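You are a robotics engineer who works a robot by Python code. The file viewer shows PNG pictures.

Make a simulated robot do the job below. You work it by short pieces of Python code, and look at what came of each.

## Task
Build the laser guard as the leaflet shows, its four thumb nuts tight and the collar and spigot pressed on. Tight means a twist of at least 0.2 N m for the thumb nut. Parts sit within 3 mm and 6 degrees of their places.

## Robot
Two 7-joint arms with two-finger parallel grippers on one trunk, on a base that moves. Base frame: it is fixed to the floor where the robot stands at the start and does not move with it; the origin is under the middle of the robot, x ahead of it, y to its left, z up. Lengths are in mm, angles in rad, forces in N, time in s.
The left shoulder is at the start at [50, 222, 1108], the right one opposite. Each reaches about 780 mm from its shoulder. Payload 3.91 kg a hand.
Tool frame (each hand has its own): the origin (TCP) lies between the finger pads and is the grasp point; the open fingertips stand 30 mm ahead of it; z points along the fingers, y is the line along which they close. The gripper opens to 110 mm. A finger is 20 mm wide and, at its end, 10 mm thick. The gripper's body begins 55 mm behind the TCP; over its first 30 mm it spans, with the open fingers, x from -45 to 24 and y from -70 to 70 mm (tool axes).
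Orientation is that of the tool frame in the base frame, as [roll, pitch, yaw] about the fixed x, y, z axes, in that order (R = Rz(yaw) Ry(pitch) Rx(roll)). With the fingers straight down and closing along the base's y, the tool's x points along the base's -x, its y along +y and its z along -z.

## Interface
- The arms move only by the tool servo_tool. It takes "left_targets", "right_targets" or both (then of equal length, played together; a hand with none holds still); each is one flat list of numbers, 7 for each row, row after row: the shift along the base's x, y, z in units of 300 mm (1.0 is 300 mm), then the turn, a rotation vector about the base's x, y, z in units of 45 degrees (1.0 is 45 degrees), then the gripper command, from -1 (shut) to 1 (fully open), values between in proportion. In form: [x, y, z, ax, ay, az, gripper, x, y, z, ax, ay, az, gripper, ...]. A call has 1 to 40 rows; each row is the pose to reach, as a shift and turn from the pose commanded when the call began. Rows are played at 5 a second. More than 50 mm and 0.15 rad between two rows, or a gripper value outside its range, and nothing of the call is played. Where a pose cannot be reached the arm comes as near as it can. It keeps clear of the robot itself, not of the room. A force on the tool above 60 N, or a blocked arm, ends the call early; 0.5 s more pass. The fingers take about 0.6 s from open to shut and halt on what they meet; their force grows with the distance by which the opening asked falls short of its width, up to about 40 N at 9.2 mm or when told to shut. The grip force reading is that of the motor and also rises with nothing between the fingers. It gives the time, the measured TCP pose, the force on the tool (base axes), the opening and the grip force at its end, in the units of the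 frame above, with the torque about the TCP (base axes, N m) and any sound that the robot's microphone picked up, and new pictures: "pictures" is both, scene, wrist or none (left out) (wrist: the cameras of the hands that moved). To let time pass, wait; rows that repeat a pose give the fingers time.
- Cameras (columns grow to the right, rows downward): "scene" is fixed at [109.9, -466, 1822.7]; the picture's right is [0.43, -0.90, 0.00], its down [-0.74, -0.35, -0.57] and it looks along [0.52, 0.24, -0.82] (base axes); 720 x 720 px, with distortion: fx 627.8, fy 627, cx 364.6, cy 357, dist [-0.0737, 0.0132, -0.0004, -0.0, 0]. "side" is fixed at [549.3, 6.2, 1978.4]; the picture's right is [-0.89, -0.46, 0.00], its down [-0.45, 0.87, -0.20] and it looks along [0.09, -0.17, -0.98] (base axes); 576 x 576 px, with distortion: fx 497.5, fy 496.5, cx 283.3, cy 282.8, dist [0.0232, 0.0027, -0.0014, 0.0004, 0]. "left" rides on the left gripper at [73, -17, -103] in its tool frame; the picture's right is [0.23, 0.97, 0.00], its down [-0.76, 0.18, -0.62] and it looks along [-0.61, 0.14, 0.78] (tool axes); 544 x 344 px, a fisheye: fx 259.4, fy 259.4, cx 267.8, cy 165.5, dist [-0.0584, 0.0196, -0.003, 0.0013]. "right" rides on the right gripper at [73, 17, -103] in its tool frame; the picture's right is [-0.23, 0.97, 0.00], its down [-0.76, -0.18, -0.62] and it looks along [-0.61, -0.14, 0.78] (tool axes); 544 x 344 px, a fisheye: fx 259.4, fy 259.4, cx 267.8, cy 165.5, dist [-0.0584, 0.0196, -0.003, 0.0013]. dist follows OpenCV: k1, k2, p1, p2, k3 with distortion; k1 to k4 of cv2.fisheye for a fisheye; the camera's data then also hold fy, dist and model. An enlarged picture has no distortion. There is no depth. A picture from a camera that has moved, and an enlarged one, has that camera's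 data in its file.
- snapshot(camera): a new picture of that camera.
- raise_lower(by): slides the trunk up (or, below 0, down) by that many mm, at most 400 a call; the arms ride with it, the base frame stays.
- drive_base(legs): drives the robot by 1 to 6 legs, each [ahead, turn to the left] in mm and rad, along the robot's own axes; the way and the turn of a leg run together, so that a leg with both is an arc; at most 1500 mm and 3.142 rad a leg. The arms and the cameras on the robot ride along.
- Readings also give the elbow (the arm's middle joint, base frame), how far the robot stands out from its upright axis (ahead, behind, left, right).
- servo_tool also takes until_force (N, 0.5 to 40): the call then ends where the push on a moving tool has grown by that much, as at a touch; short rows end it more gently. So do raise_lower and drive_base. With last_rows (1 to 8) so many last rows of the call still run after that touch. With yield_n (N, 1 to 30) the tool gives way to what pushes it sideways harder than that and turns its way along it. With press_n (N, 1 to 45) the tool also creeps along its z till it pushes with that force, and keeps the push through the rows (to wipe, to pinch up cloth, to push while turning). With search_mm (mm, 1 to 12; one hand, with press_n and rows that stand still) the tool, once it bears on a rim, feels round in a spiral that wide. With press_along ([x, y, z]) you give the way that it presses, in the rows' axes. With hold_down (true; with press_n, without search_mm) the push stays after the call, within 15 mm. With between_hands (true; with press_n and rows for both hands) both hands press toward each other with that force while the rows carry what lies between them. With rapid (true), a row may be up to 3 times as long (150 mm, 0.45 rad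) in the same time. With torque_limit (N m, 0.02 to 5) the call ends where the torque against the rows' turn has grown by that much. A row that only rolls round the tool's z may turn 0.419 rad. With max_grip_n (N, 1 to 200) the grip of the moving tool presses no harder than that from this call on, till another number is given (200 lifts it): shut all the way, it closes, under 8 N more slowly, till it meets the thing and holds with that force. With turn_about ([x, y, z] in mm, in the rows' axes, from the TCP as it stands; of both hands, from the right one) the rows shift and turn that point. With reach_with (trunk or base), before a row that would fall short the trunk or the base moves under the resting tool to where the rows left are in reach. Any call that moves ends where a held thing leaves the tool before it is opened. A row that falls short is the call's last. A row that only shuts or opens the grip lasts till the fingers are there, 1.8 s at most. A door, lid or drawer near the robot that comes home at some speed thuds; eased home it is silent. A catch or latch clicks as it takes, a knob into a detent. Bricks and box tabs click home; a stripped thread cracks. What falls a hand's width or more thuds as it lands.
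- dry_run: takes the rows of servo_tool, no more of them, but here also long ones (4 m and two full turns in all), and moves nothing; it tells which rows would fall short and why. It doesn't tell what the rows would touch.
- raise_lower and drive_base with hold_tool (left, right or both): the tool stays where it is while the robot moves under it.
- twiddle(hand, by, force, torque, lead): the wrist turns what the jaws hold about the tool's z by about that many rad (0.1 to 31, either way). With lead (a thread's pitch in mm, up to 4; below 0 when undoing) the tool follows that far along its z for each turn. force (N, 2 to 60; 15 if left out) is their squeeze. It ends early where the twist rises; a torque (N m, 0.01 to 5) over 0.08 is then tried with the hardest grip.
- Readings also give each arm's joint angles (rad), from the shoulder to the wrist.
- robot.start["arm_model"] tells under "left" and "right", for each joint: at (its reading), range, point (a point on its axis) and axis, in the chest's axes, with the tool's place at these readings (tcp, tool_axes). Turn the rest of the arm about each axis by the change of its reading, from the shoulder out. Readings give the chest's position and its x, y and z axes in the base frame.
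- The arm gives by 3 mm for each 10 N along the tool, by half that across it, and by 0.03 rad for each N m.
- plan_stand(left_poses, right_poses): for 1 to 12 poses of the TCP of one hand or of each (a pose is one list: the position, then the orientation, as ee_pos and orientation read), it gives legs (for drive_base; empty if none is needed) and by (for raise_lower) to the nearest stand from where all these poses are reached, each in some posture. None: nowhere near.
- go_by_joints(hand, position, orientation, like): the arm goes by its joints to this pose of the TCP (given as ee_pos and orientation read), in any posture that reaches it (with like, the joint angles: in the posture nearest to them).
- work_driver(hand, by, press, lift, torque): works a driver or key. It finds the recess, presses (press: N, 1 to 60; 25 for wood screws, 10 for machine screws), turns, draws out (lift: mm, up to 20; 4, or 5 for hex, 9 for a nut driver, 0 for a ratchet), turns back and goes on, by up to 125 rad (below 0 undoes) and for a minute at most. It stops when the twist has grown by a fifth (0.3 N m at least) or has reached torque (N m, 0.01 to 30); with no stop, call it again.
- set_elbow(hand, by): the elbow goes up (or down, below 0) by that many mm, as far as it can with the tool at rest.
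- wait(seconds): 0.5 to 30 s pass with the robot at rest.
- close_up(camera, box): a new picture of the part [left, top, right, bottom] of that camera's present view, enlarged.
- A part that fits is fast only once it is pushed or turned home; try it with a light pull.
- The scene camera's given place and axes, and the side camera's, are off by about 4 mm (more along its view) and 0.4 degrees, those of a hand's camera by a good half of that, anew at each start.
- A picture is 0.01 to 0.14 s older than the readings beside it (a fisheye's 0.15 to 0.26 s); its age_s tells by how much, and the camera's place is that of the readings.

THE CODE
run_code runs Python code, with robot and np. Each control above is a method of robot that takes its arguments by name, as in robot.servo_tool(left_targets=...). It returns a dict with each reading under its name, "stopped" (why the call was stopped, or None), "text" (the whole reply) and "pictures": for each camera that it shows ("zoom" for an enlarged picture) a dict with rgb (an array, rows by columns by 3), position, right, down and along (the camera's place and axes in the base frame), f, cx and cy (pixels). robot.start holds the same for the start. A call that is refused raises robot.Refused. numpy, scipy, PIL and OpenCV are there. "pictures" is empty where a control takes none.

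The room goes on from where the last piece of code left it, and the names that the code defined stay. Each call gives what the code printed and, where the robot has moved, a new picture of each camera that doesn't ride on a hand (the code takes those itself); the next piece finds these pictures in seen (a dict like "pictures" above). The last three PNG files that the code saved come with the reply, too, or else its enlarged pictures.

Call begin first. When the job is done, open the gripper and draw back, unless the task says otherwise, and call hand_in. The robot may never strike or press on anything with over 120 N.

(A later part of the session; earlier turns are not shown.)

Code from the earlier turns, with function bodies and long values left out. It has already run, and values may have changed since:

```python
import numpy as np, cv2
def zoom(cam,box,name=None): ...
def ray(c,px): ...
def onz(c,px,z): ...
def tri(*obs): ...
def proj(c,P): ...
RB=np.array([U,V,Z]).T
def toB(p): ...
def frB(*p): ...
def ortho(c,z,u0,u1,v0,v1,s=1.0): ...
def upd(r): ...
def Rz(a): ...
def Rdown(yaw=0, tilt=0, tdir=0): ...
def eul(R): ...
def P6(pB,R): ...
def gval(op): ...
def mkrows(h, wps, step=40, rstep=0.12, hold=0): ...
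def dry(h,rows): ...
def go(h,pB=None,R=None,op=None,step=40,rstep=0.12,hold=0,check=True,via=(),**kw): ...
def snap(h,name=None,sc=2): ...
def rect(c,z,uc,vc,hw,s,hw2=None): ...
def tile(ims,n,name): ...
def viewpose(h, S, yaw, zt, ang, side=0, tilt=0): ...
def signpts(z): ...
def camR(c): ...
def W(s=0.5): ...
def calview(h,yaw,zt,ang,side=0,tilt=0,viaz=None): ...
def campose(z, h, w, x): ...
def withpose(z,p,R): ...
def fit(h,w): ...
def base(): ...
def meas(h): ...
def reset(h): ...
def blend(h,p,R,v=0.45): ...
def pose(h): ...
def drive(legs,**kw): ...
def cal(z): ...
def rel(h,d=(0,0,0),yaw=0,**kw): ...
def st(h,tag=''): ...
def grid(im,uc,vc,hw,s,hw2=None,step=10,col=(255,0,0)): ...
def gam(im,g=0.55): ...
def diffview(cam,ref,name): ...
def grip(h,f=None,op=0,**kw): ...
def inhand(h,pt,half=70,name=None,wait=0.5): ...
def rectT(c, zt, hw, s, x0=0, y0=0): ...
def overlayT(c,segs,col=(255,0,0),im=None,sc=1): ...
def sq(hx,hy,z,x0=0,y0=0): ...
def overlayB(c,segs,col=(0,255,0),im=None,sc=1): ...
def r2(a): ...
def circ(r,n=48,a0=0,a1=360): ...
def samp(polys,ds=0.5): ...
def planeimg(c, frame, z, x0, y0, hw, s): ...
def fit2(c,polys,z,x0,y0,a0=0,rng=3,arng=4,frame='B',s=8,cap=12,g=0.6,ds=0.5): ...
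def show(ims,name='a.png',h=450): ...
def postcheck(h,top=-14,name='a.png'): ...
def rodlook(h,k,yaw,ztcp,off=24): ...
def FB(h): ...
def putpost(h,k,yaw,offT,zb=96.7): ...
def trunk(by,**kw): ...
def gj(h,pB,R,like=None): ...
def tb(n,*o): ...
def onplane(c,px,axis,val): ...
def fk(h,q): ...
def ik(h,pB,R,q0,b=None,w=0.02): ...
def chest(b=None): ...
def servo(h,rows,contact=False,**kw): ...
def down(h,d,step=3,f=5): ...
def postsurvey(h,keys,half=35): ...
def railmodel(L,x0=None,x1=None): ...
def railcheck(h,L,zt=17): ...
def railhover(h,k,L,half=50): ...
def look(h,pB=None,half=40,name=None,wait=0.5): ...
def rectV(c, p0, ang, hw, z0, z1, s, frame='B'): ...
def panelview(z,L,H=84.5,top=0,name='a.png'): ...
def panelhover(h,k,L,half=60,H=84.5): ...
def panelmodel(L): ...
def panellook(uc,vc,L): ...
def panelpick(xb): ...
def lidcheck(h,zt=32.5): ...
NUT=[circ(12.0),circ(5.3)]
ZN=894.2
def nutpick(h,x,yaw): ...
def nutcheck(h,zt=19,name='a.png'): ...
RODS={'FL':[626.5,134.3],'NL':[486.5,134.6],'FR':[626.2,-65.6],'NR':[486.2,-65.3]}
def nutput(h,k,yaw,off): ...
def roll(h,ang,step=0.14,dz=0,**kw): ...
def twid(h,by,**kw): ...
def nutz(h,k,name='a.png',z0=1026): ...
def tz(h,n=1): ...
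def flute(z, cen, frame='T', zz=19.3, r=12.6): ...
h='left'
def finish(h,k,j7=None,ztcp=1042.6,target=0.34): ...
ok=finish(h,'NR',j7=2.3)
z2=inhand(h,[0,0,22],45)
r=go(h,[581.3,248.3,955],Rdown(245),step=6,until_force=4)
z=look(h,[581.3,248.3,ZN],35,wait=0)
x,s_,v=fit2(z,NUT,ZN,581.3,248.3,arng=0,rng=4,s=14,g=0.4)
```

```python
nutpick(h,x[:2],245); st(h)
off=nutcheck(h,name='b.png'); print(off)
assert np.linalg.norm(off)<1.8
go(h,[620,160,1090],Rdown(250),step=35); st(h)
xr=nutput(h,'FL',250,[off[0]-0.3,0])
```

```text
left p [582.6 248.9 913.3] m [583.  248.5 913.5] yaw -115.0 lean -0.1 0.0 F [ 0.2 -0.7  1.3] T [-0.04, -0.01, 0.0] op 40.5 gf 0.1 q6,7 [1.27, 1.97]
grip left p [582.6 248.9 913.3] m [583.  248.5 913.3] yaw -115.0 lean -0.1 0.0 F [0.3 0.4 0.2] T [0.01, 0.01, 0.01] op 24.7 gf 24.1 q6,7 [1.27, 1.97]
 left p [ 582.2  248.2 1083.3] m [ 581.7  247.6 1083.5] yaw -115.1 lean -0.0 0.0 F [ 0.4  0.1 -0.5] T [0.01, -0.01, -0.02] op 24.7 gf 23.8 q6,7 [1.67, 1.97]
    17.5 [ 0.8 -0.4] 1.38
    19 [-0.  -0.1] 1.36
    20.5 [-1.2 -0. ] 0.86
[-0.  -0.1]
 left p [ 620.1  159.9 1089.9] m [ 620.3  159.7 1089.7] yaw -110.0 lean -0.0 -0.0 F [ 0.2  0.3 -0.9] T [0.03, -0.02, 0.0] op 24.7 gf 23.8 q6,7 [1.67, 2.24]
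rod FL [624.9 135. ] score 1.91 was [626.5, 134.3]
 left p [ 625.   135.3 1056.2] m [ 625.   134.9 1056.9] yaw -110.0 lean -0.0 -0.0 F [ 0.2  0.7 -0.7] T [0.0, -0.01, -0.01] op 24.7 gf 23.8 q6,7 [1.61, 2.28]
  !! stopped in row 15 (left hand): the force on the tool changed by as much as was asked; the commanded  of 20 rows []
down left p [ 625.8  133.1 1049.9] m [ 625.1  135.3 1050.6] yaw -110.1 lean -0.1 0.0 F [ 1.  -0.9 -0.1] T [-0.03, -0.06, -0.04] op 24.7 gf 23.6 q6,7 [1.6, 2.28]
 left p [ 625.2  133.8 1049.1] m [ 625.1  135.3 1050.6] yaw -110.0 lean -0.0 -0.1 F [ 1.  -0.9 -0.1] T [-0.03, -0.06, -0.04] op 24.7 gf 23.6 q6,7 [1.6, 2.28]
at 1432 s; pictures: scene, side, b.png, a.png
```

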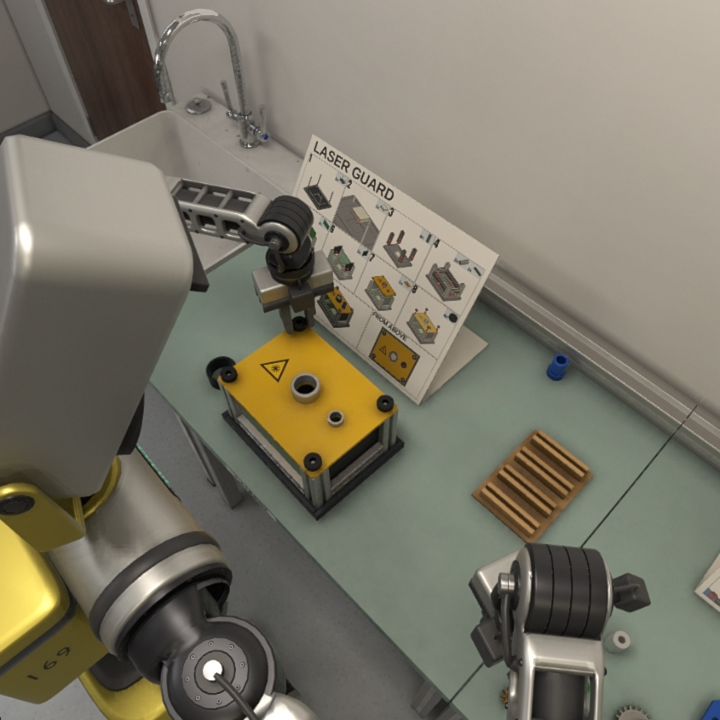

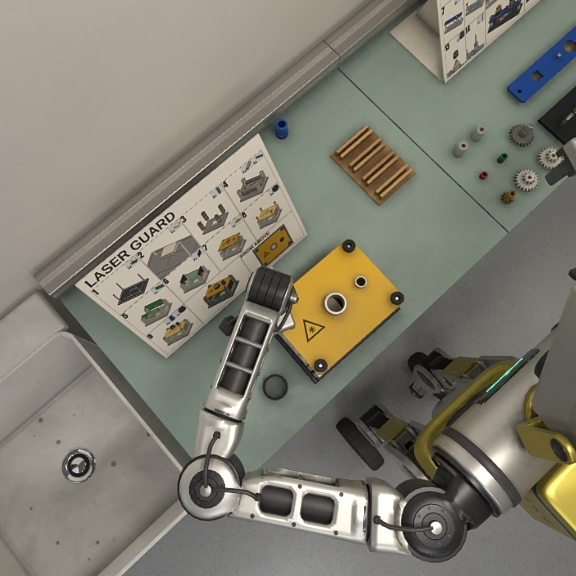

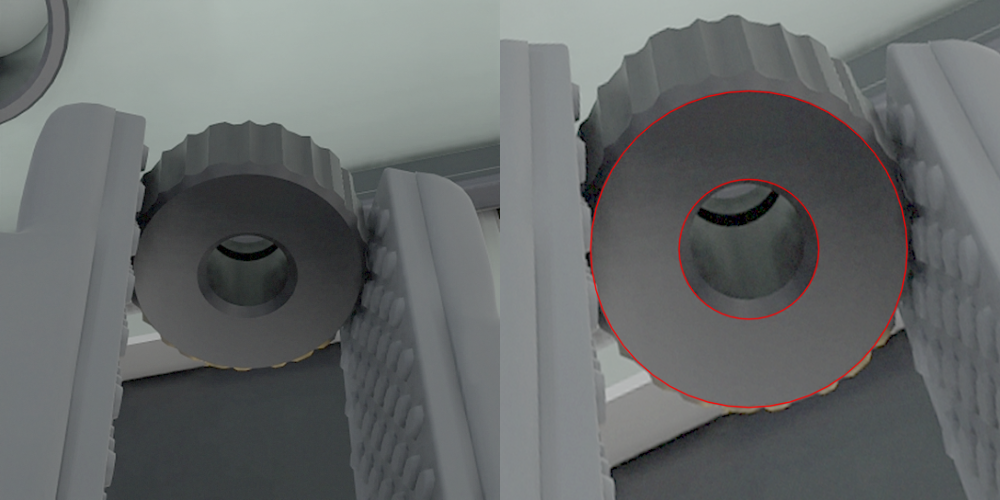

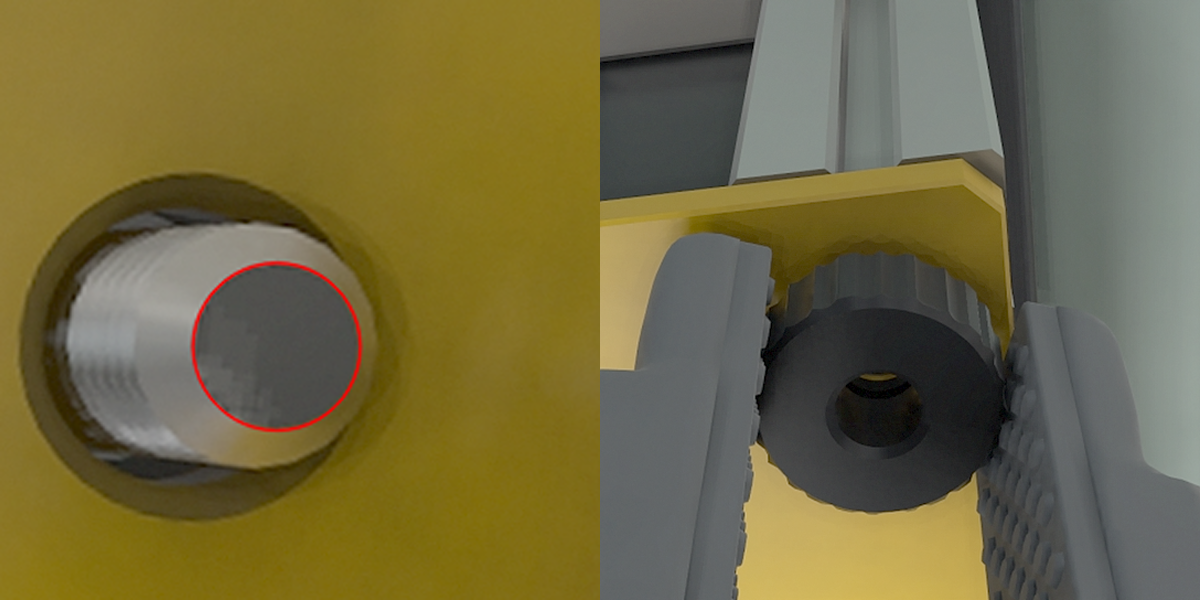

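```python
for i in range(2):
    r=roll(h,2.35,press_n=5,torque_limit=0.15); W(); st(h,'roll%d'%i)
    if r['stopped']: break
z2=inhand(h,[5,0,28],50,wait=0); show([gam(z2['rgb'],0.6)],'a.png',600)
r=rel(h,[0,0,5.5],step=0.5,contact=True,until_force=8); W(); st(h,'pull'); print(r['stopped'])
```

```text
roll0 left p [ 626.   133.3 1048.1] m [ 626.   133.3 1048.1] yaw 114.9 lean 0.0 -0.4 F [ 1.8 -4.2  4.3] T [-0.12, -0.1, 0.03] op 24.6 gf 23.3 q6,7 [1.6, -0.08]
roll1 left p [ 625.1  135.3 1047.7] m [ 625.1  135.3 1047.7] yaw -19.4 lean -0.1 -0.1 F [-2.  -0.5  5.9] T [-0.01, 0.02, 0.01] op 24.6 gf 23.6 q6,7 [1.61, -2.42]
pull left p [ 624.5  135.  1052.7] m [ 625.1  135.2 1047.8] yaw -19.4 lean -0.1 -0.1 F [-0.5 -3.6 -5.4] T [-0.16, 0.04, 0.02] op 24.6 gf 23.6 q6,7 [1.61, -2.42]
None
at 1443 s; pictures: scene, side, a.png
```

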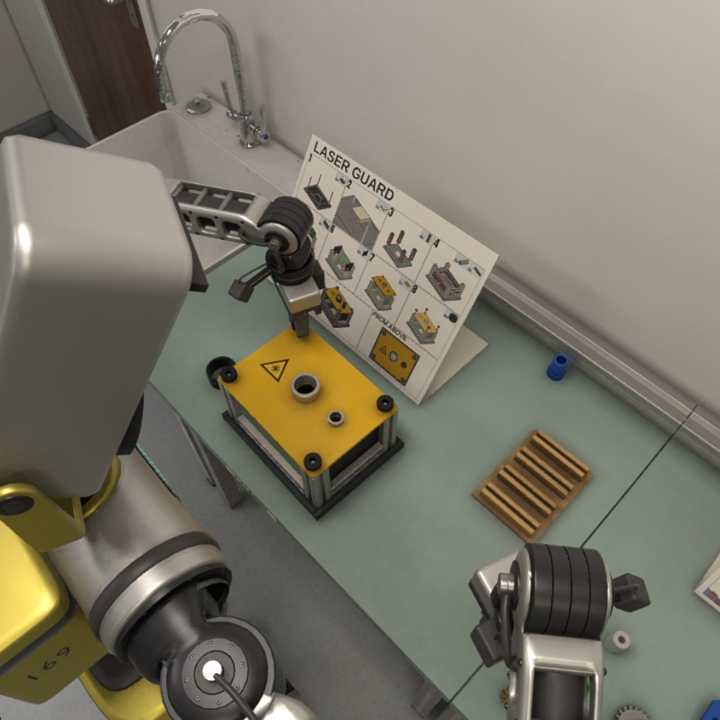

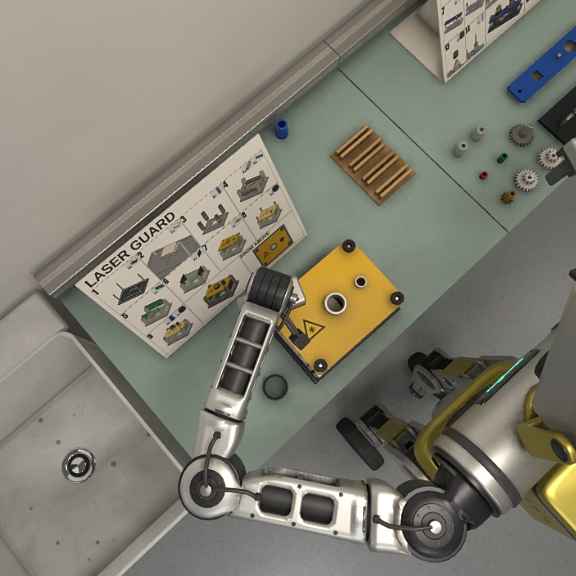

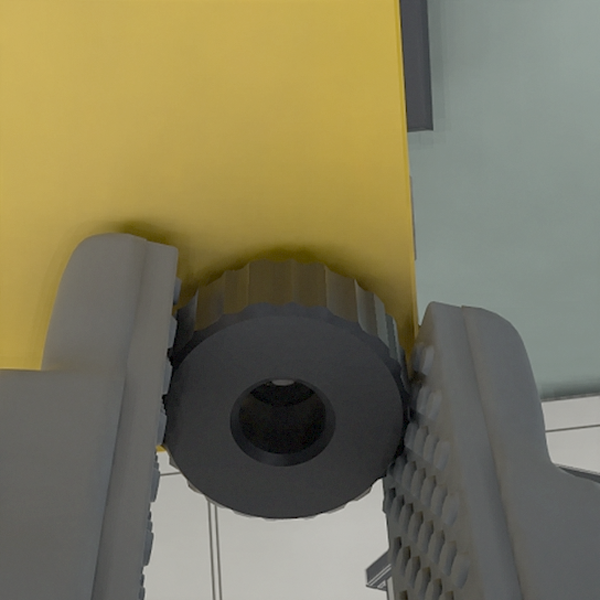

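```python
rel(h,[0,-0.4,-2.0],contact=True); W(); reset(h); st(h)
RODS['FL']=[625.4,134.7]
r=twid(h,6.3,force=15,torque=0.3,lead=1.25)
zi=nutz(h,'FL','b.png',z0=1028)
r=go(h,RODS['FL']+[1045.2],Rdown(-15),step=2,until_force=5); W(); st(h); assert not r['stopped']
r=twid(h,6.3,force=15,torque=0.3,lead=1.25)
zi=nutz(h,'FL','b.png',z0=1026)
r=go(h,RODS['FL']+[1043.8],Rdown(-15),step=2,until_force=5); W(); st(h); assert not r['stopped']
r=twid(h,5.5,force=15,torque=0.3,lead=1.25)
zi=nutz(h,'FL','b.png',z0=1025)
ok=finish(h,'FL',j7=2.3); print(ok); st(h)
z2=inhand(h,[0,0,22],45); show([gam(z2['rgb'],0.5)],'a.png',600)
```

```text
left p [ 625.1  135.2 1047.8] m [ 625.1  135.2 1047.8] yaw -19.4 lean -0.1 0.0 F [-0.5 -2.8 -1.6] T [-0.13, 0.08, 0.05] op 24.6 gf 23.0 q6,7 [1.61, -2.42]
['fingers rolled: 6.301', 'strokes: 3']
 left p [ 625.6  134.1 1051.6] m [ 625.6  134.1 1051.6] yaw -20.3 lean -0.1 -0.2 F [ 0.7  0.3 -0.1] T [-0.02, 0.0, 0.02] op 39.3 gf 0.1 q6,7 [1.71, -2.45]
nut top by position 1028.0 [625.3 134.4] 1.58 | by size 1028.0 [625.3 134.4] 1.58
 left p [ 625.5  134.4 1045.5] m [ 625.5  133.9 1046.3] yaw -14.9 lean -0.1 0.0 F [-0.3  0.6 -0.6] T [-0.01, 0.03, -0.01] op 39.3 gf 0.1 q6,7 [1.71, -2.35]
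['fingers rolled: 6.301', 'strokes: 3']
 left p [ 626.5  133.9 1049.4] m [ 626.5  133.9 1049.4] yaw -15.8 lean -0.1 0.5 F [0.2 0.8 0.2] T [-0.0, 0.01, -0.01] op 38.7 gf 0.1 q6,7 [1.74, -2.37]
nut top by position 1025.9 [625.1 133.8] 1.55 | by size 1026.0 [625.1 133.8] 1.55
 left p [ 625.1  134.6 1044.3] m [ 624.6  134.6 1045.1] yaw -15.1 lean -0.0 -0.1 F [-0.7  0.1 -0.5] T [-0.02, -0.03, -0.05] op 38.7 gf 0.0 q6,7 [1.73, -2.36]
['fingers rolled: 5.498', 'strokes: 3']
 left p [ 626.2  133.2 1049.1] m [ 626.2  133.2 1049.1] yaw 30.0 lean -0.1 -0.3 F [-0.3 -0.1  0.3] T [0.0, -0.01, 0.01] op 38.7 gf 0.1 q6,7 [1.76, -1.58]
nut top by position 1024.1 [625.9 133.9] 1.27 | by size 1025.0 [625.5 133.5] 1.41
 left p [ 625.7  134.3 1042.8] m [ 626.2  133.5 1043.4] yaw -108.1 lean -0.1 0.2 F [-0.3  0.6 -0.3] T [0.03, 0.01, -0.02] op 38.7 gf 0.1 q6,7 [1.77, 2.3]
gripped left p [ 625.7  134.3 1042.8] m [ 626.4  133.5 1043.4] yaw -108.1 lean -0.1 0.2 F [-0.1  0.3 -0.7] T [-0.0, -0.02, 0.0] op 24.6 gf 40.3 q6,7 [1.77, 2.29]
  turned 0.25 Tz 0.03 rest 0.01 [-0.3 -1.1  1. ] 24.6
  turned 0.50 Tz 0.02 rest 0.00 [-0.5  0.  -1.5] 24.6
  turned 0.75 Tz 0.01 rest 0.00 [ 0.3 -0.2  0.2] 24.6
  turned 1.00 Tz 0.01 rest -0.04 [ 0.4 -0.3 -0.5] 24.6
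  turned 1.25 Tz 0.03 rest -0.01 [0.  0.  0.6] 24.6
  turned 1.50 Tz -0.01 rest -0.02 [0.2 0.1 0.6] 24.6
  turned 1.75 Tz -0.01 rest -0.03 [-0.7 -1.8  0.1] 24.6
  turned 2.00 Tz 0.03 rest -0.02 [-0.5 -0.2  1.3] 24.6
  turned 2.25 Tz 0.16 rest 0.07 [-1.  -0.4  0.3] 24.6
  turned 2.50 Tz 0.19 rest 0.11 [-1.7 -1.4 -3.2] 24.6
  turned 2.75 Tz 0.19 rest 0.05 [-1.2 -1.  -4.1] 24.6
  turned 3.00 Tz 0.27 rest 0.10 [-3.1 -0.9 -3.2] 24.6
  turned 3.25 Tz 0.32 rest 0.12 [-1.7 -0.8 -3.7] 24.6
  turned 3.50 Tz 0.35 rest 0.15 [-2.3 -1.2 -2.7] 24.7
True
 left p [ 625.7  134.3 1042.8] m [ 625.7  134.8 1044. ] yaw 51.4 lean -0.0 -0.2 F [-2.3 -1.2 -2.7] T [0.09, 0.11, 0.15] op 24.7 gf 40.0 q6,7 [1.69, -1.19]
at 1569 s; pictures: scene, side, b.png, a.png
```

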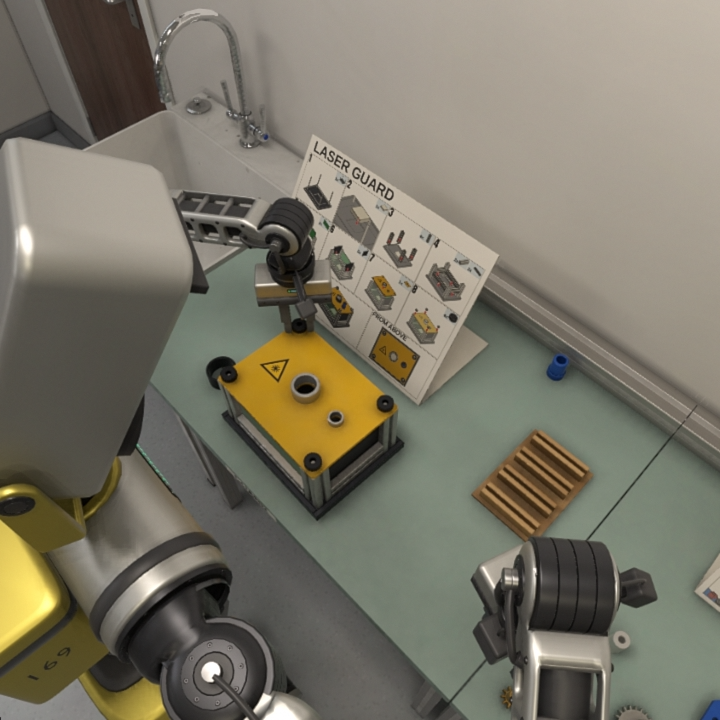

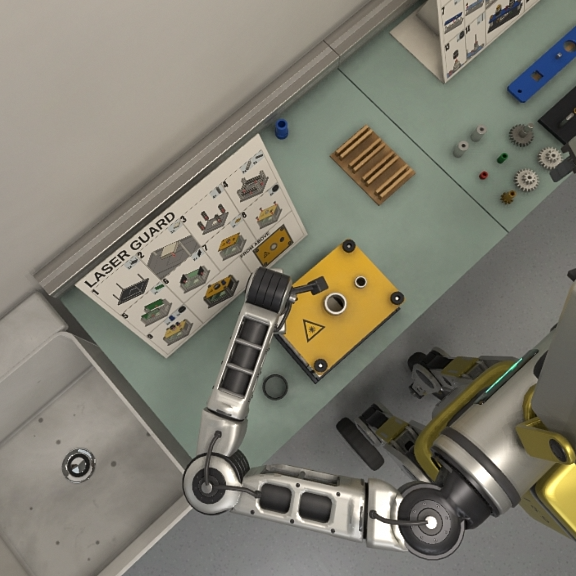

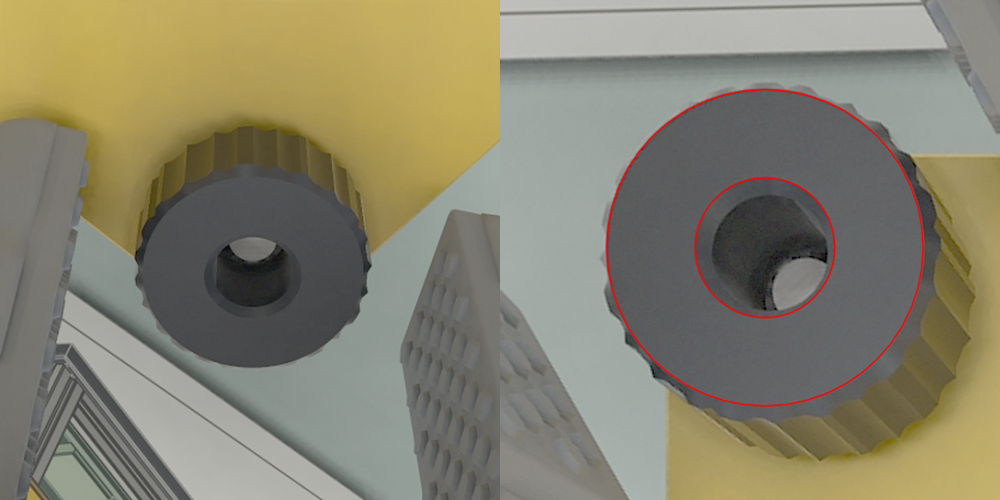

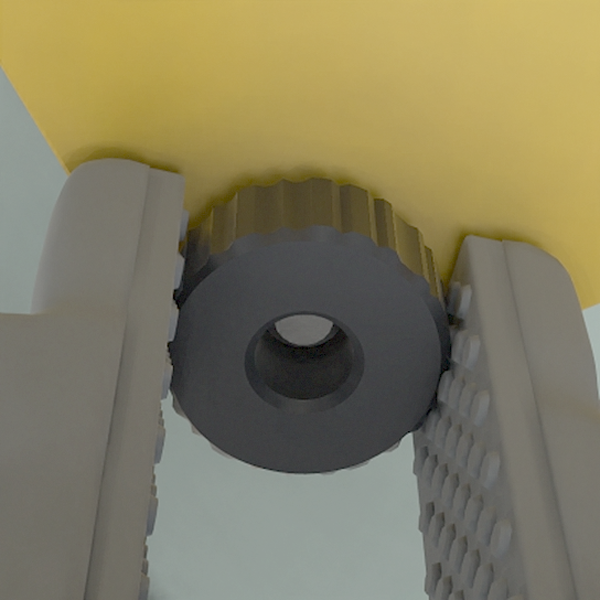

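```python
r=roll(h,0.15,step=0.05,torque_limit=0.45); print(r[h+'_ft_torque'])
grip(h,op=40); W()
go(h,RODS['FL']+[1090],None,step=12)
go(h,[600,260,1090],Rdown(150),step=35)
reset('right'); st('right')
go(h,[545,229,1060],Rdown(180),op=76,step=35); st(h)
zf=look(h,None,name='b.png')
z=look(h,[512,229,900],45,wait=0); show([gam(z['rgb'],0.5)],'a.png',700)
zs=zoom('side',[150,300,215,365],'c.png')
```

```text
[0.1, 0.06, 0.46]
 right p [ 458.  -404.8 1190. ] m [ 458.  -404.8 1190. ] yaw 161.5 lean 0.1 -0.1 F [-0.3  0.5 -0.5] T [0.02, -0.02, 0.01] op 43.9 gf 0.0 q6,7 [2.0, 1.04]
 left p [ 544.8  228.2 1060.4] m [ 544.6  227.1 1060.9] yaw -179.9 lean -0.0 0.1 F [ 0.1  0.  -0.2] T [-0.01, -0.04, 0.02] op 75.7 gf 0.1 q6,7 [1.66, 0.97]
at 1580 s; pictures: scene, side, b.png, a.png, c.png
```

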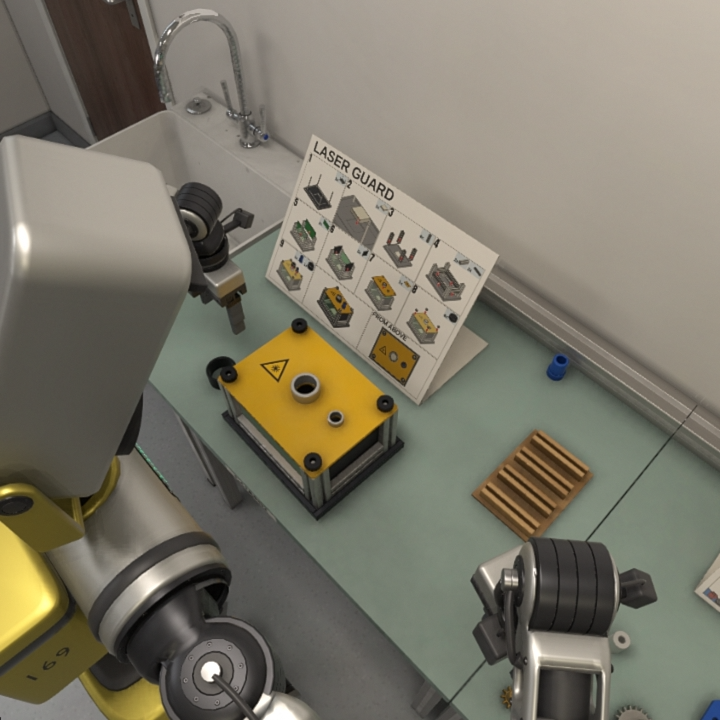

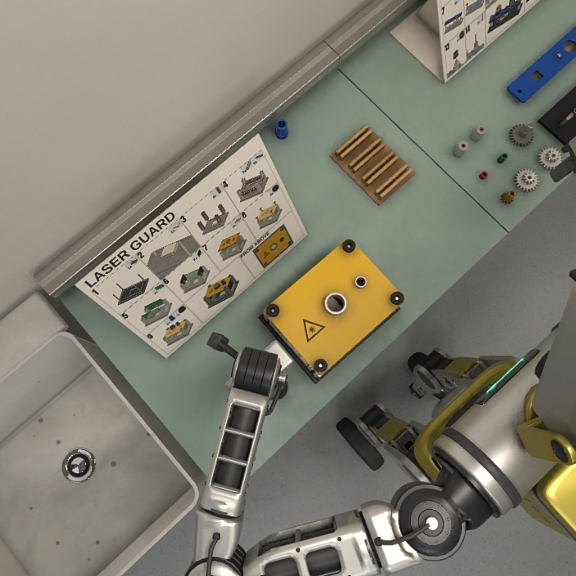

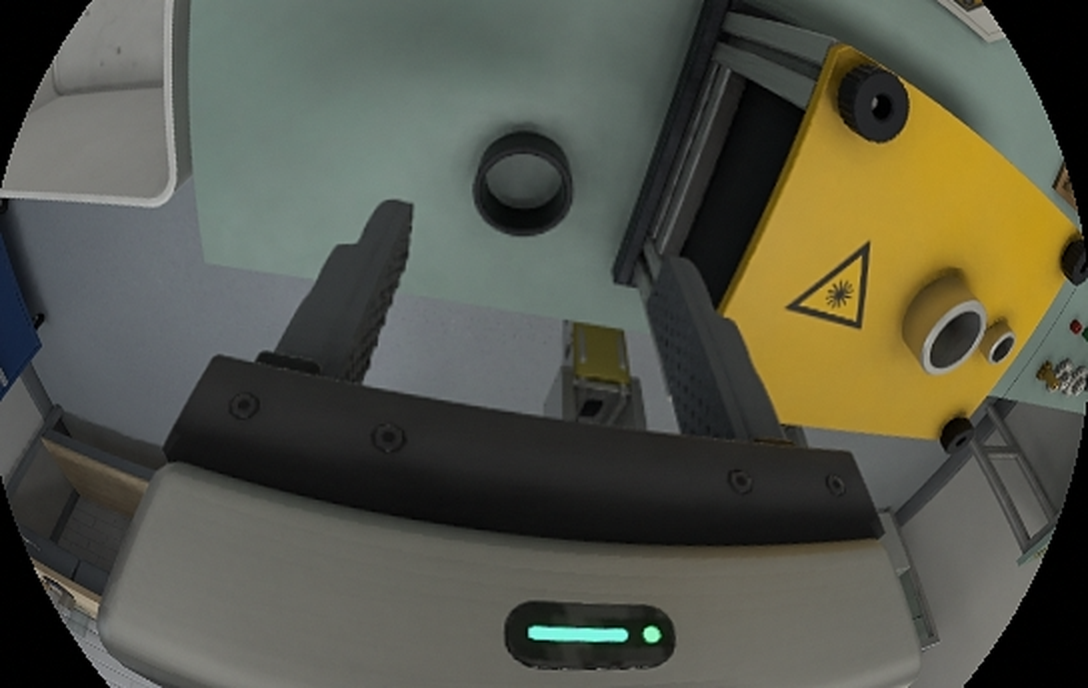

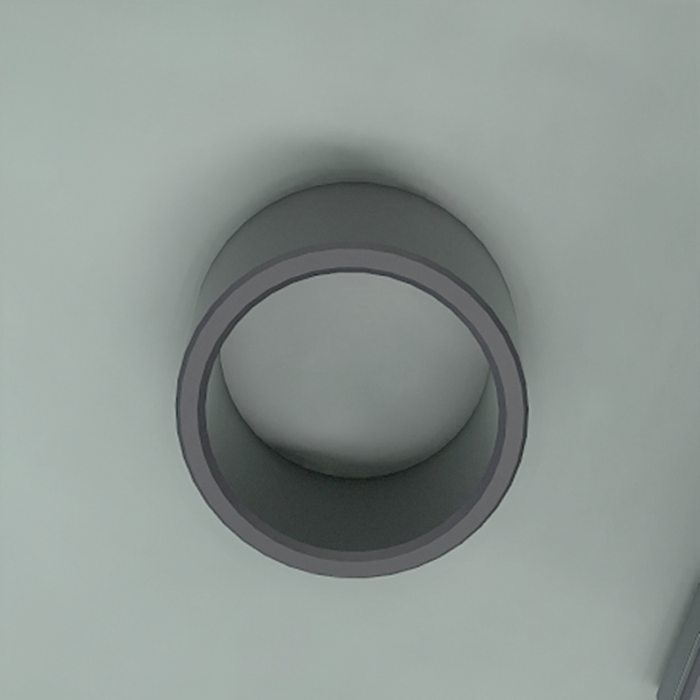

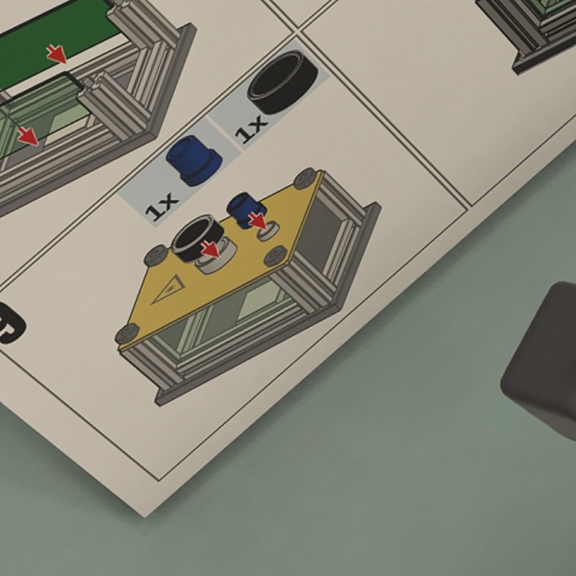

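```python
z1=z
zb1=look(h,[556,34,1028],30,wait=0)
go(h,[512,229,1000],Rdown(270),step=15); st(h)
z2=look(h,[512,229,900],55)
def ringfit(z,zz,u,v,radii,rng=3):
    best=[]
    for r_ in radii:
        x,s_,vis=fit2(z,[circ(r_)],zz,u,v,arng=0,rng=rng,s=10,g=0.4); best.append((round(s_,2),r_,x[:2],vis))
    return best
for zz in (904,906,908,910):
    o=[]
    for zc_ in (z1,z2):
        x,s_,vis=fit2(zc_,[circ(25.3),circ(23.0)],zz,512,229,arng=0,rng=5,s=10,g=0.4); o.append((x[:2],round(s_,2)))
    print(zz,o)
x,s_,v1=fit2(z1,[circ(25.3),circ(23.0)],906,512,229,arng=0,rng=5,s=10,g=0.4)
x,s_,v2=fit2(z2,[circ(25.3),circ(23.0)],906,512,229,arng=0,rng=5,s=10,g=0.4)
show([v1,v2],'a.png',700)
```

```text
left p [511.8 228.8 999.9] m [511.5 228.6 999.7] yaw -90.1 lean -0.0 -0.0 F [ 0.7 -0.4 -1.1] T [0.0, 0.04, 0.0] op 75.7 gf 0.1 q6,7 [1.53, 2.57]
904 [(array([511.6, 227.1]), 0.77), (array([512.6, 224.6]), 0.69)]
906 [(array([510.6, 226.5]), 0.76), (array([513.2, 226. ]), 0.67)]
908 [(array([512.5, 227.5]), 0.77), (array([511.5, 228.2]), 0.72)]
910 [(array([512.9, 227.6]), 0.84), (array([511.7, 228.5]), 0.79)]
at 1583 s; pictures: scene, side, a.png
```

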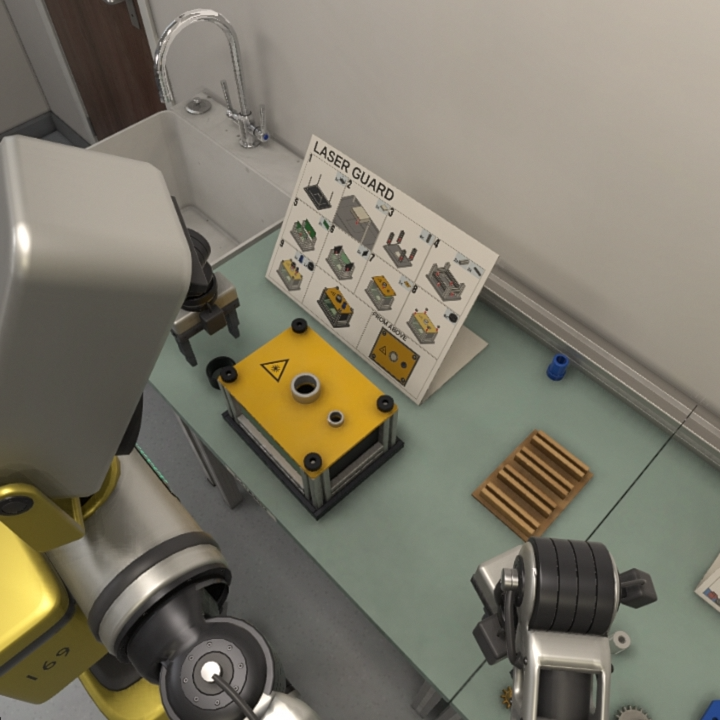

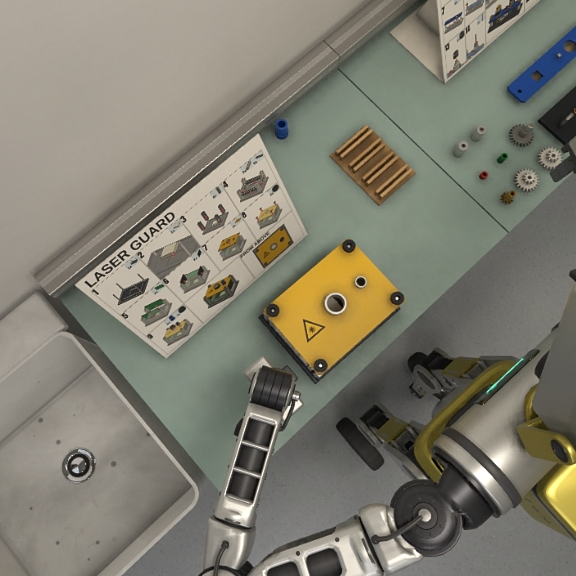

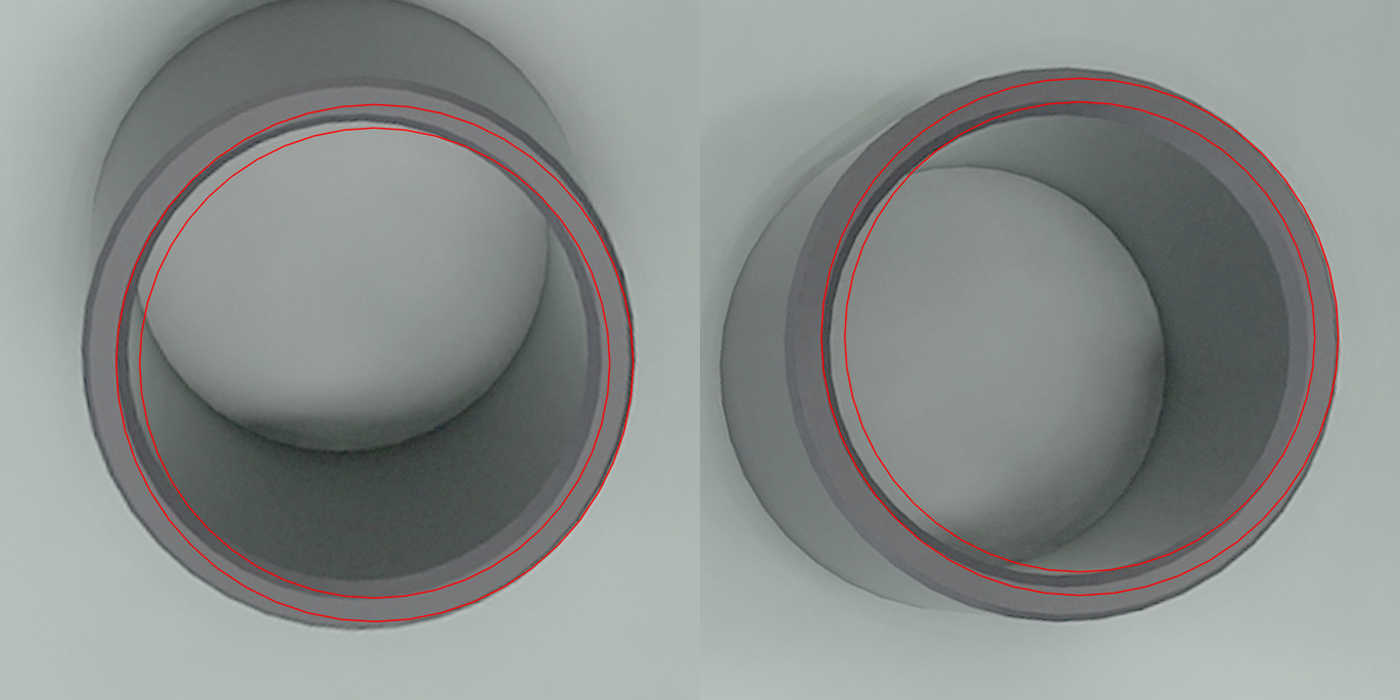

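```python
for zz in (904,906,908,910,912):
    o=[]
    for zc_ in (z1,z2):
        k=(zc_['position'][2]-zz)/(zc_['position'][2]-906)
        x,s_,vis=fit2(zc_,[circ(27.0*k),circ(22.5*k)],zz,512,228,arng=0,rng=4,s=10,g=0.4); o.append((x[:2],round(s_,2),round(27*k,2)))
    print(zz,o)
x,s_,v1=fit2(z1,[circ(27),circ(22.5)],906,512,228,arng=0,rng=4,s=10,g=0.4)
x,s_,v2=fit2(z2,[circ(27),circ(22.5)],906,512,228,arng=0,rng=4,s=10,g=0.4)
show([v1,v2],'a.png',700)
```

```text
904 [(array([510.8, 228. ]), 1.71, np.float64(27.21)), (array([512.6, 227. ]), 1.62, np.float64(27.27))]
906 [(array([511.7, 228.1]), 1.72, np.float64(27.0)), (array([512.4, 227.8]), 1.62, np.float64(27.0))]
908 [(array([512.5, 228.3]), 1.72, np.float64(26.79)), (array([512.2, 228.6]), 1.62, np.float64(26.73))]
910 [(array([513.4, 228.4]), 1.71, np.float64(26.58)), (array([512. , 229.4]), 1.62, np.float64(26.45))]
912 [(array([514.2, 228.5]), 1.71, np.float64(26.37)), (array([511.8, 230.2]), 1.63, np.float64(26.18))]
at 1583 s; pictures: a.png
```

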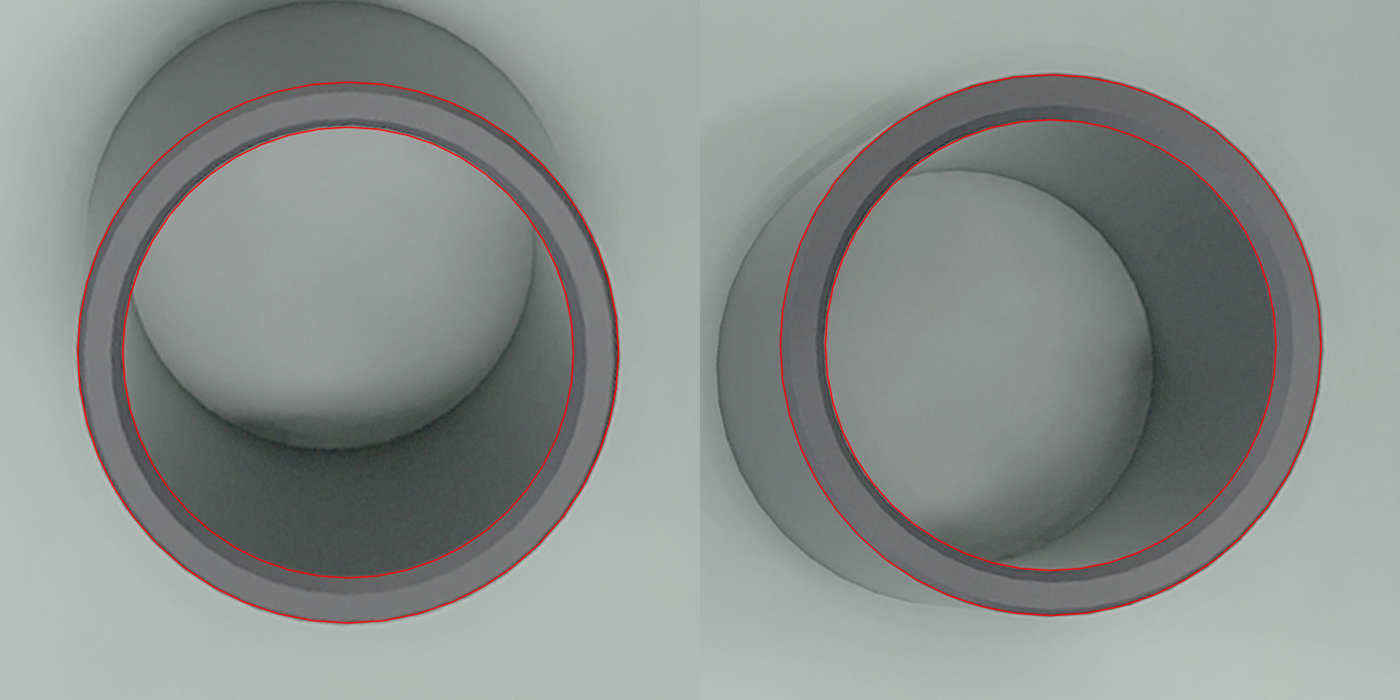

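```python
r=go(h,[512.2,228.3,950],Rdown(270),op=70,step=5,until_force=4); st(h); assert not r['stopped']
z=look(h,[512,228,907],70)
COL=[circ(26.85),circ(22.35)]
x,s_,v1=fit2(z,COL,907.3,512.2,228.3,arng=0,rng=3,s=10,g=0.4); print(x,s_)
assert np.linalg.norm(x[:2]-[512.2,228.3])<2
r=go(h,[x[0],x[1],919],Rdown(270),step=4,until_force=4); st(h); assert not r['stopped']
grip(h,25); W(); grip(h,200); W(); st(h,'grip')
rel(h,[0,0,20],step=7); rel(h,[0,0,165],step=30); st(h)
z=inhand(h,[0,0,14],80)
for zz in (10,11.7,13.5):
    x,s_,v2=fit2(z,COL,zz,0,0,arng=0,rng=3,s=10,g=0.4,frame='T'); print(zz,x,s_)
    if zz==11.7: vv=v2
show([gam(z['rgb'],0.5),vv],'a.png',600)
```

```text
left p [512.5 228.1 950.2] m [513.5 227.7 950.7] yaw -90.1 lean -0.0 -0.0 F [0.2 0.2 0.2] T [-0.01, 0.01, -0.01] op 69.4 gf 0.1 q6,7 [1.42, 2.57]
[511.9 228.6   0. ] 1.4354126435067849
 left p [512.2 228.4 919.2] m [513.  228.  919.7] yaw -90.0 lean -0.0 -0.0 F [-0.4 -0.7 -0.3] T [-0.04, 0.06, -0.02] op 69.4 gf 0.2 q6,7 [1.35, 2.57]
grip left p [512.2 228.4 919.2] m [513.  228.  919.5] yaw -90.0 lean -0.0 -0.0 F [-1.2 -0.   0.3] T [0.01, -0.01, -0.02] op 52.5 gf 38.9 q6,7 [1.35, 2.57]
 left p [ 511.6  228.3 1104.2] m [ 511.   227.9 1104.3] yaw -89.9 lean -0.0 -0.1 F [-0.4  0.6  0. ] T [-0.01, -0.01, 0.01] op 52.5 gf 39.3 q6,7 [1.78, 2.6]
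10 [ 0.3 -0.5  0. ] 1.330650434019863
11.7 [-0.5 -0.2  0. ] 1.4363389335322827
13.5 [-2.5  0.3  0. ] 1.1939953315954377
at 1594 s; pictures: scene, side, a.png
```

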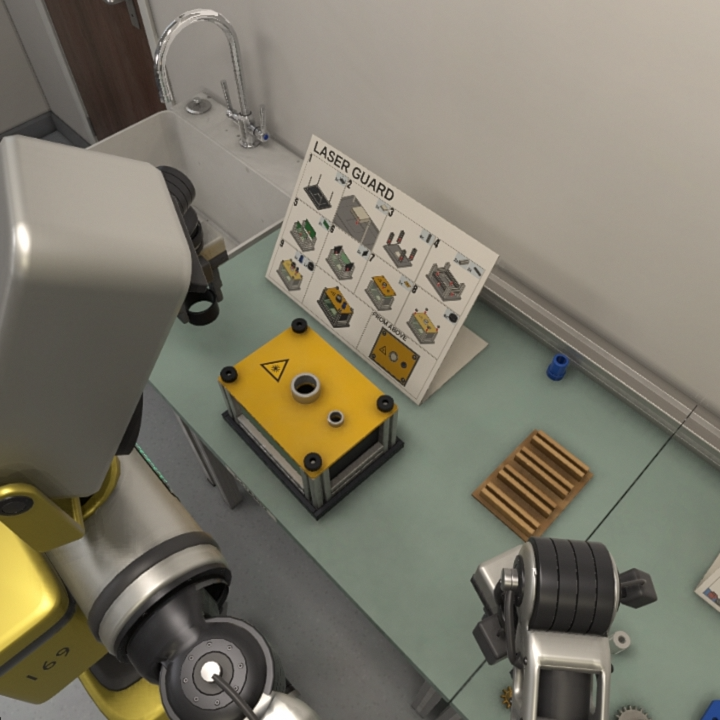

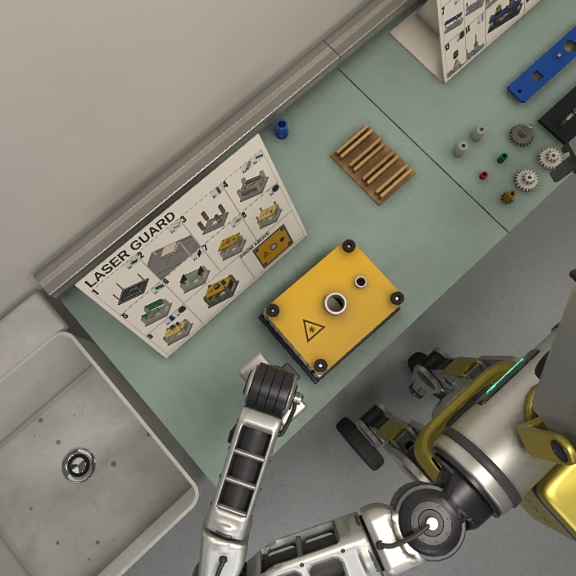

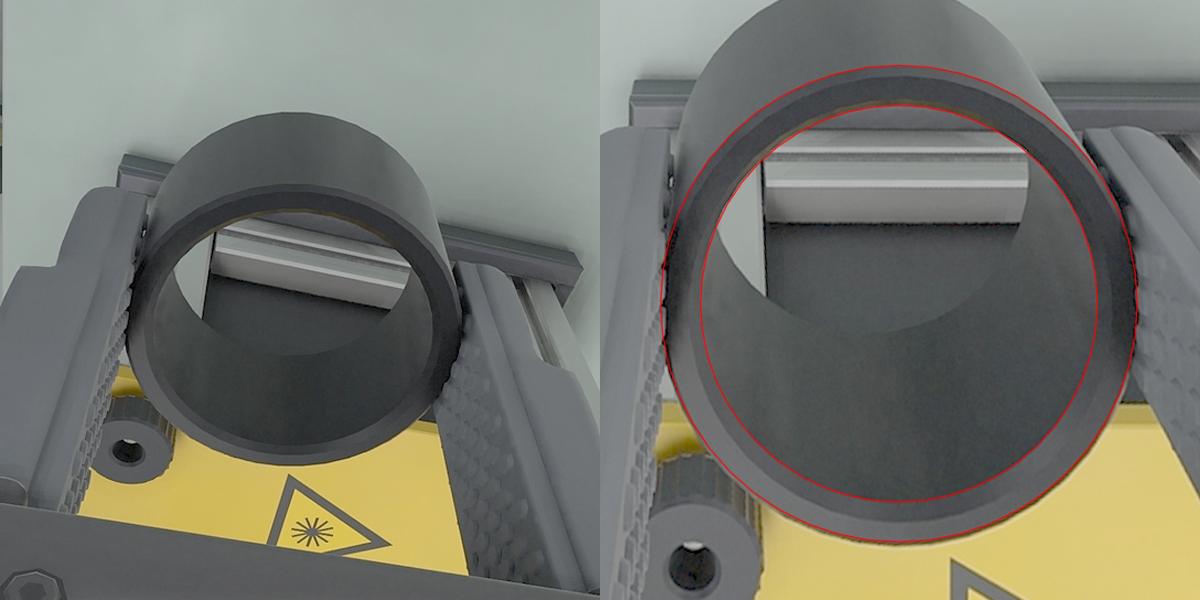

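```python
BB=np.array([556.0,34.5]); BOSS=[circ(21),circ(17.2)]
go(h,[520,120,1100],Rdown(220),step=35)
vs=[];ZS=[]
for yaw in (200,110):
    R=Rdown(yaw); xb=(RB.T@R)[:2,0]
    go(h,list(BB-50*xb)+[1085],R,step=25)
    z=look(h,list(BB)+[1028.5],55); ZS.append(z)
    for zz in (1027,1028.5,1030):
        k=(z['position'][2]-zz)/(z['position'][2]-1028.5)
        x,s_,v=fit2(z,[circ(21*k),circ(17.2*k)],zz,*BB,arng=0,rng=3,s=10); print(yaw,zz,x[:2],'%.2f'%s_)
        if zz==1028.5: vs.append(v)
show(vs,'a.png',600); st(h)
```

```text
200 1027 [554.9  34.4] 1.40
200 1028.5 [555.1  34.6] 1.40
200 1030 [555.2  34.8] 1.41
110 1027 [554.7  34.4] 1.35
110 1028.5 [555.   34.3] 1.36
110 1030 [555.2  34.1] 1.37
 left p [ 539.2   82.  1084.7] m [ 540.    81.9 1085.1] yaw 110.2 lean -0.1 -0.0 F [ 0.1  0.2 -0.6] T [-0.0, -0.02, 0.02] op 52.5 gf 39.0 q6,7 [1.74, 0.21]
at 1601 s; pictures: scene, side, a.png
```

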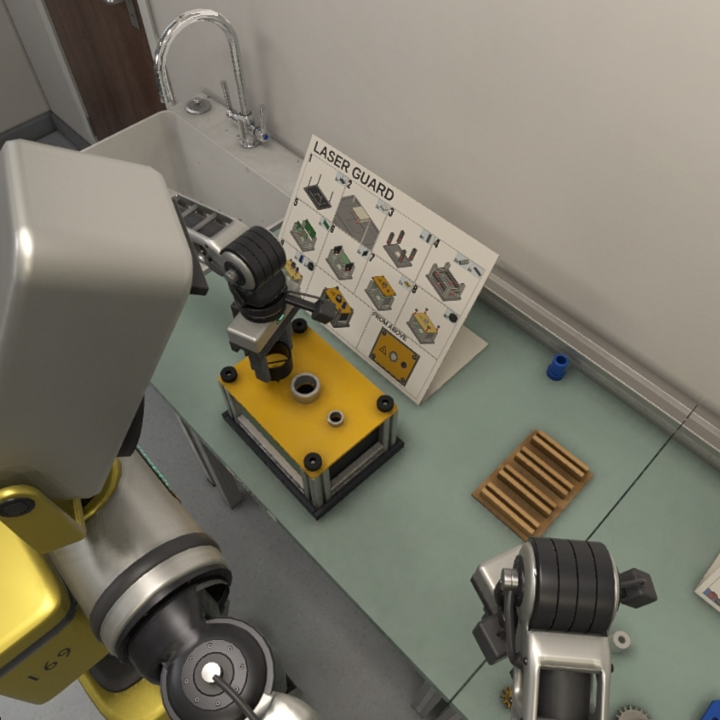

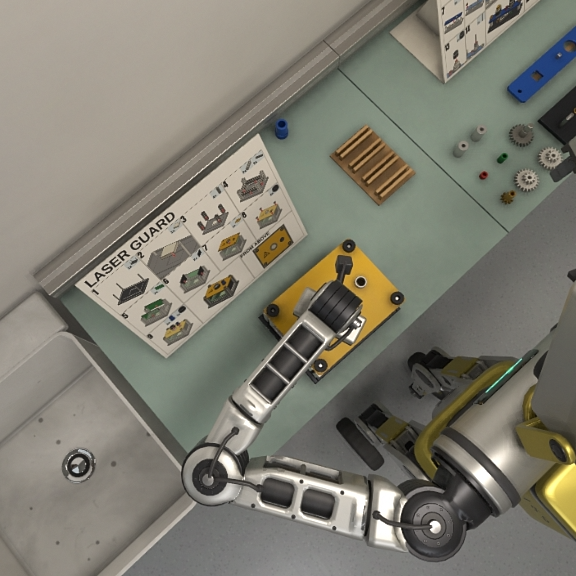

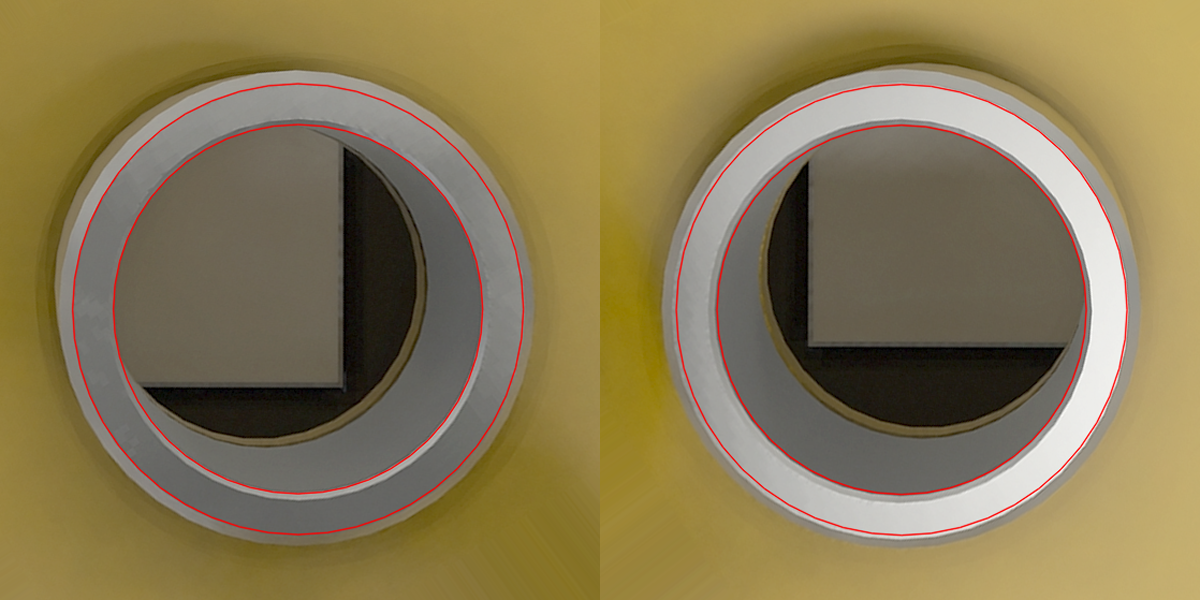

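```python
BB=np.array([555.0,34.4]); R=Rdown(110); Rb=RB.T@R
tgt=BB-(Rb@np.array([-0.4,0,0]))[:2]
go(h,list(tgt)+[1080],R,step=15); W(); go(h,list(tgt)+[1072],R,step=4); W(); st(h)
za=inhand(h,[0,0,30],80,wait=0); 
go(h,list(tgt)+[1071],R,step=4); st(h)
s=down(h,24,step=0.8,f=6); print(s)
zb=inhand(h,[0,0,30],80,wait=0); st(h)
show([gam(za['rgb'],0.6),gam(zb['rgb'],0.6)],'a.png',600)
```

```text
left p [ 555.2   34.1 1072.2] m [ 555.3   34.5 1073.2] yaw 109.9 lean 0.0 -0.1 F [-0.1 -0.6  0. ] T [-0.01, 0.01, 0.0] op 52.5 gf 38.7 q6,7 [1.72, 0.25]
 left p [ 555.1   34.  1071.2] m [ 555.1   34.1 1072.3] yaw 110.0 lean 0.0 -0.0 F [-0.3  1.  -0.4] T [-0.02, -0.01, 0.0] op 52.5 gf 39.6 q6,7 [1.71, 0.25]
  !! stopped in row 30 (left hand): the force on the tool changed by as much as was asked; the commanded  of 30 rows ['heard: snap']
down left p [ 556.    33.3 1050.4] m [ 556.    33.3 1050.4] yaw 110.3 lean 0.0 0.0 F [ 1.3 -2.2 -0.7] T [0.03, -0.04, 0.03] op 52.5 gf 39.1 q6,7 [1.69, 0.25]
stopped in row 30 (left hand): the force on the tool changed by as much as was asked; the commanded pose now lies on the row's line, as far along as the tool got
 left p [ 555.4   33.7 1049.3] m [ 556.    33.3 1050.4] yaw 110.3 lean -0.0 -0.0 F [ 1.3 -2.2 -0.7] T [0.03, -0.04, 0.03] op 52.5 gf 39.1 q6,7 [1.69, 0.25]
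at 1612 s; pictures: scene, side, a.png
```

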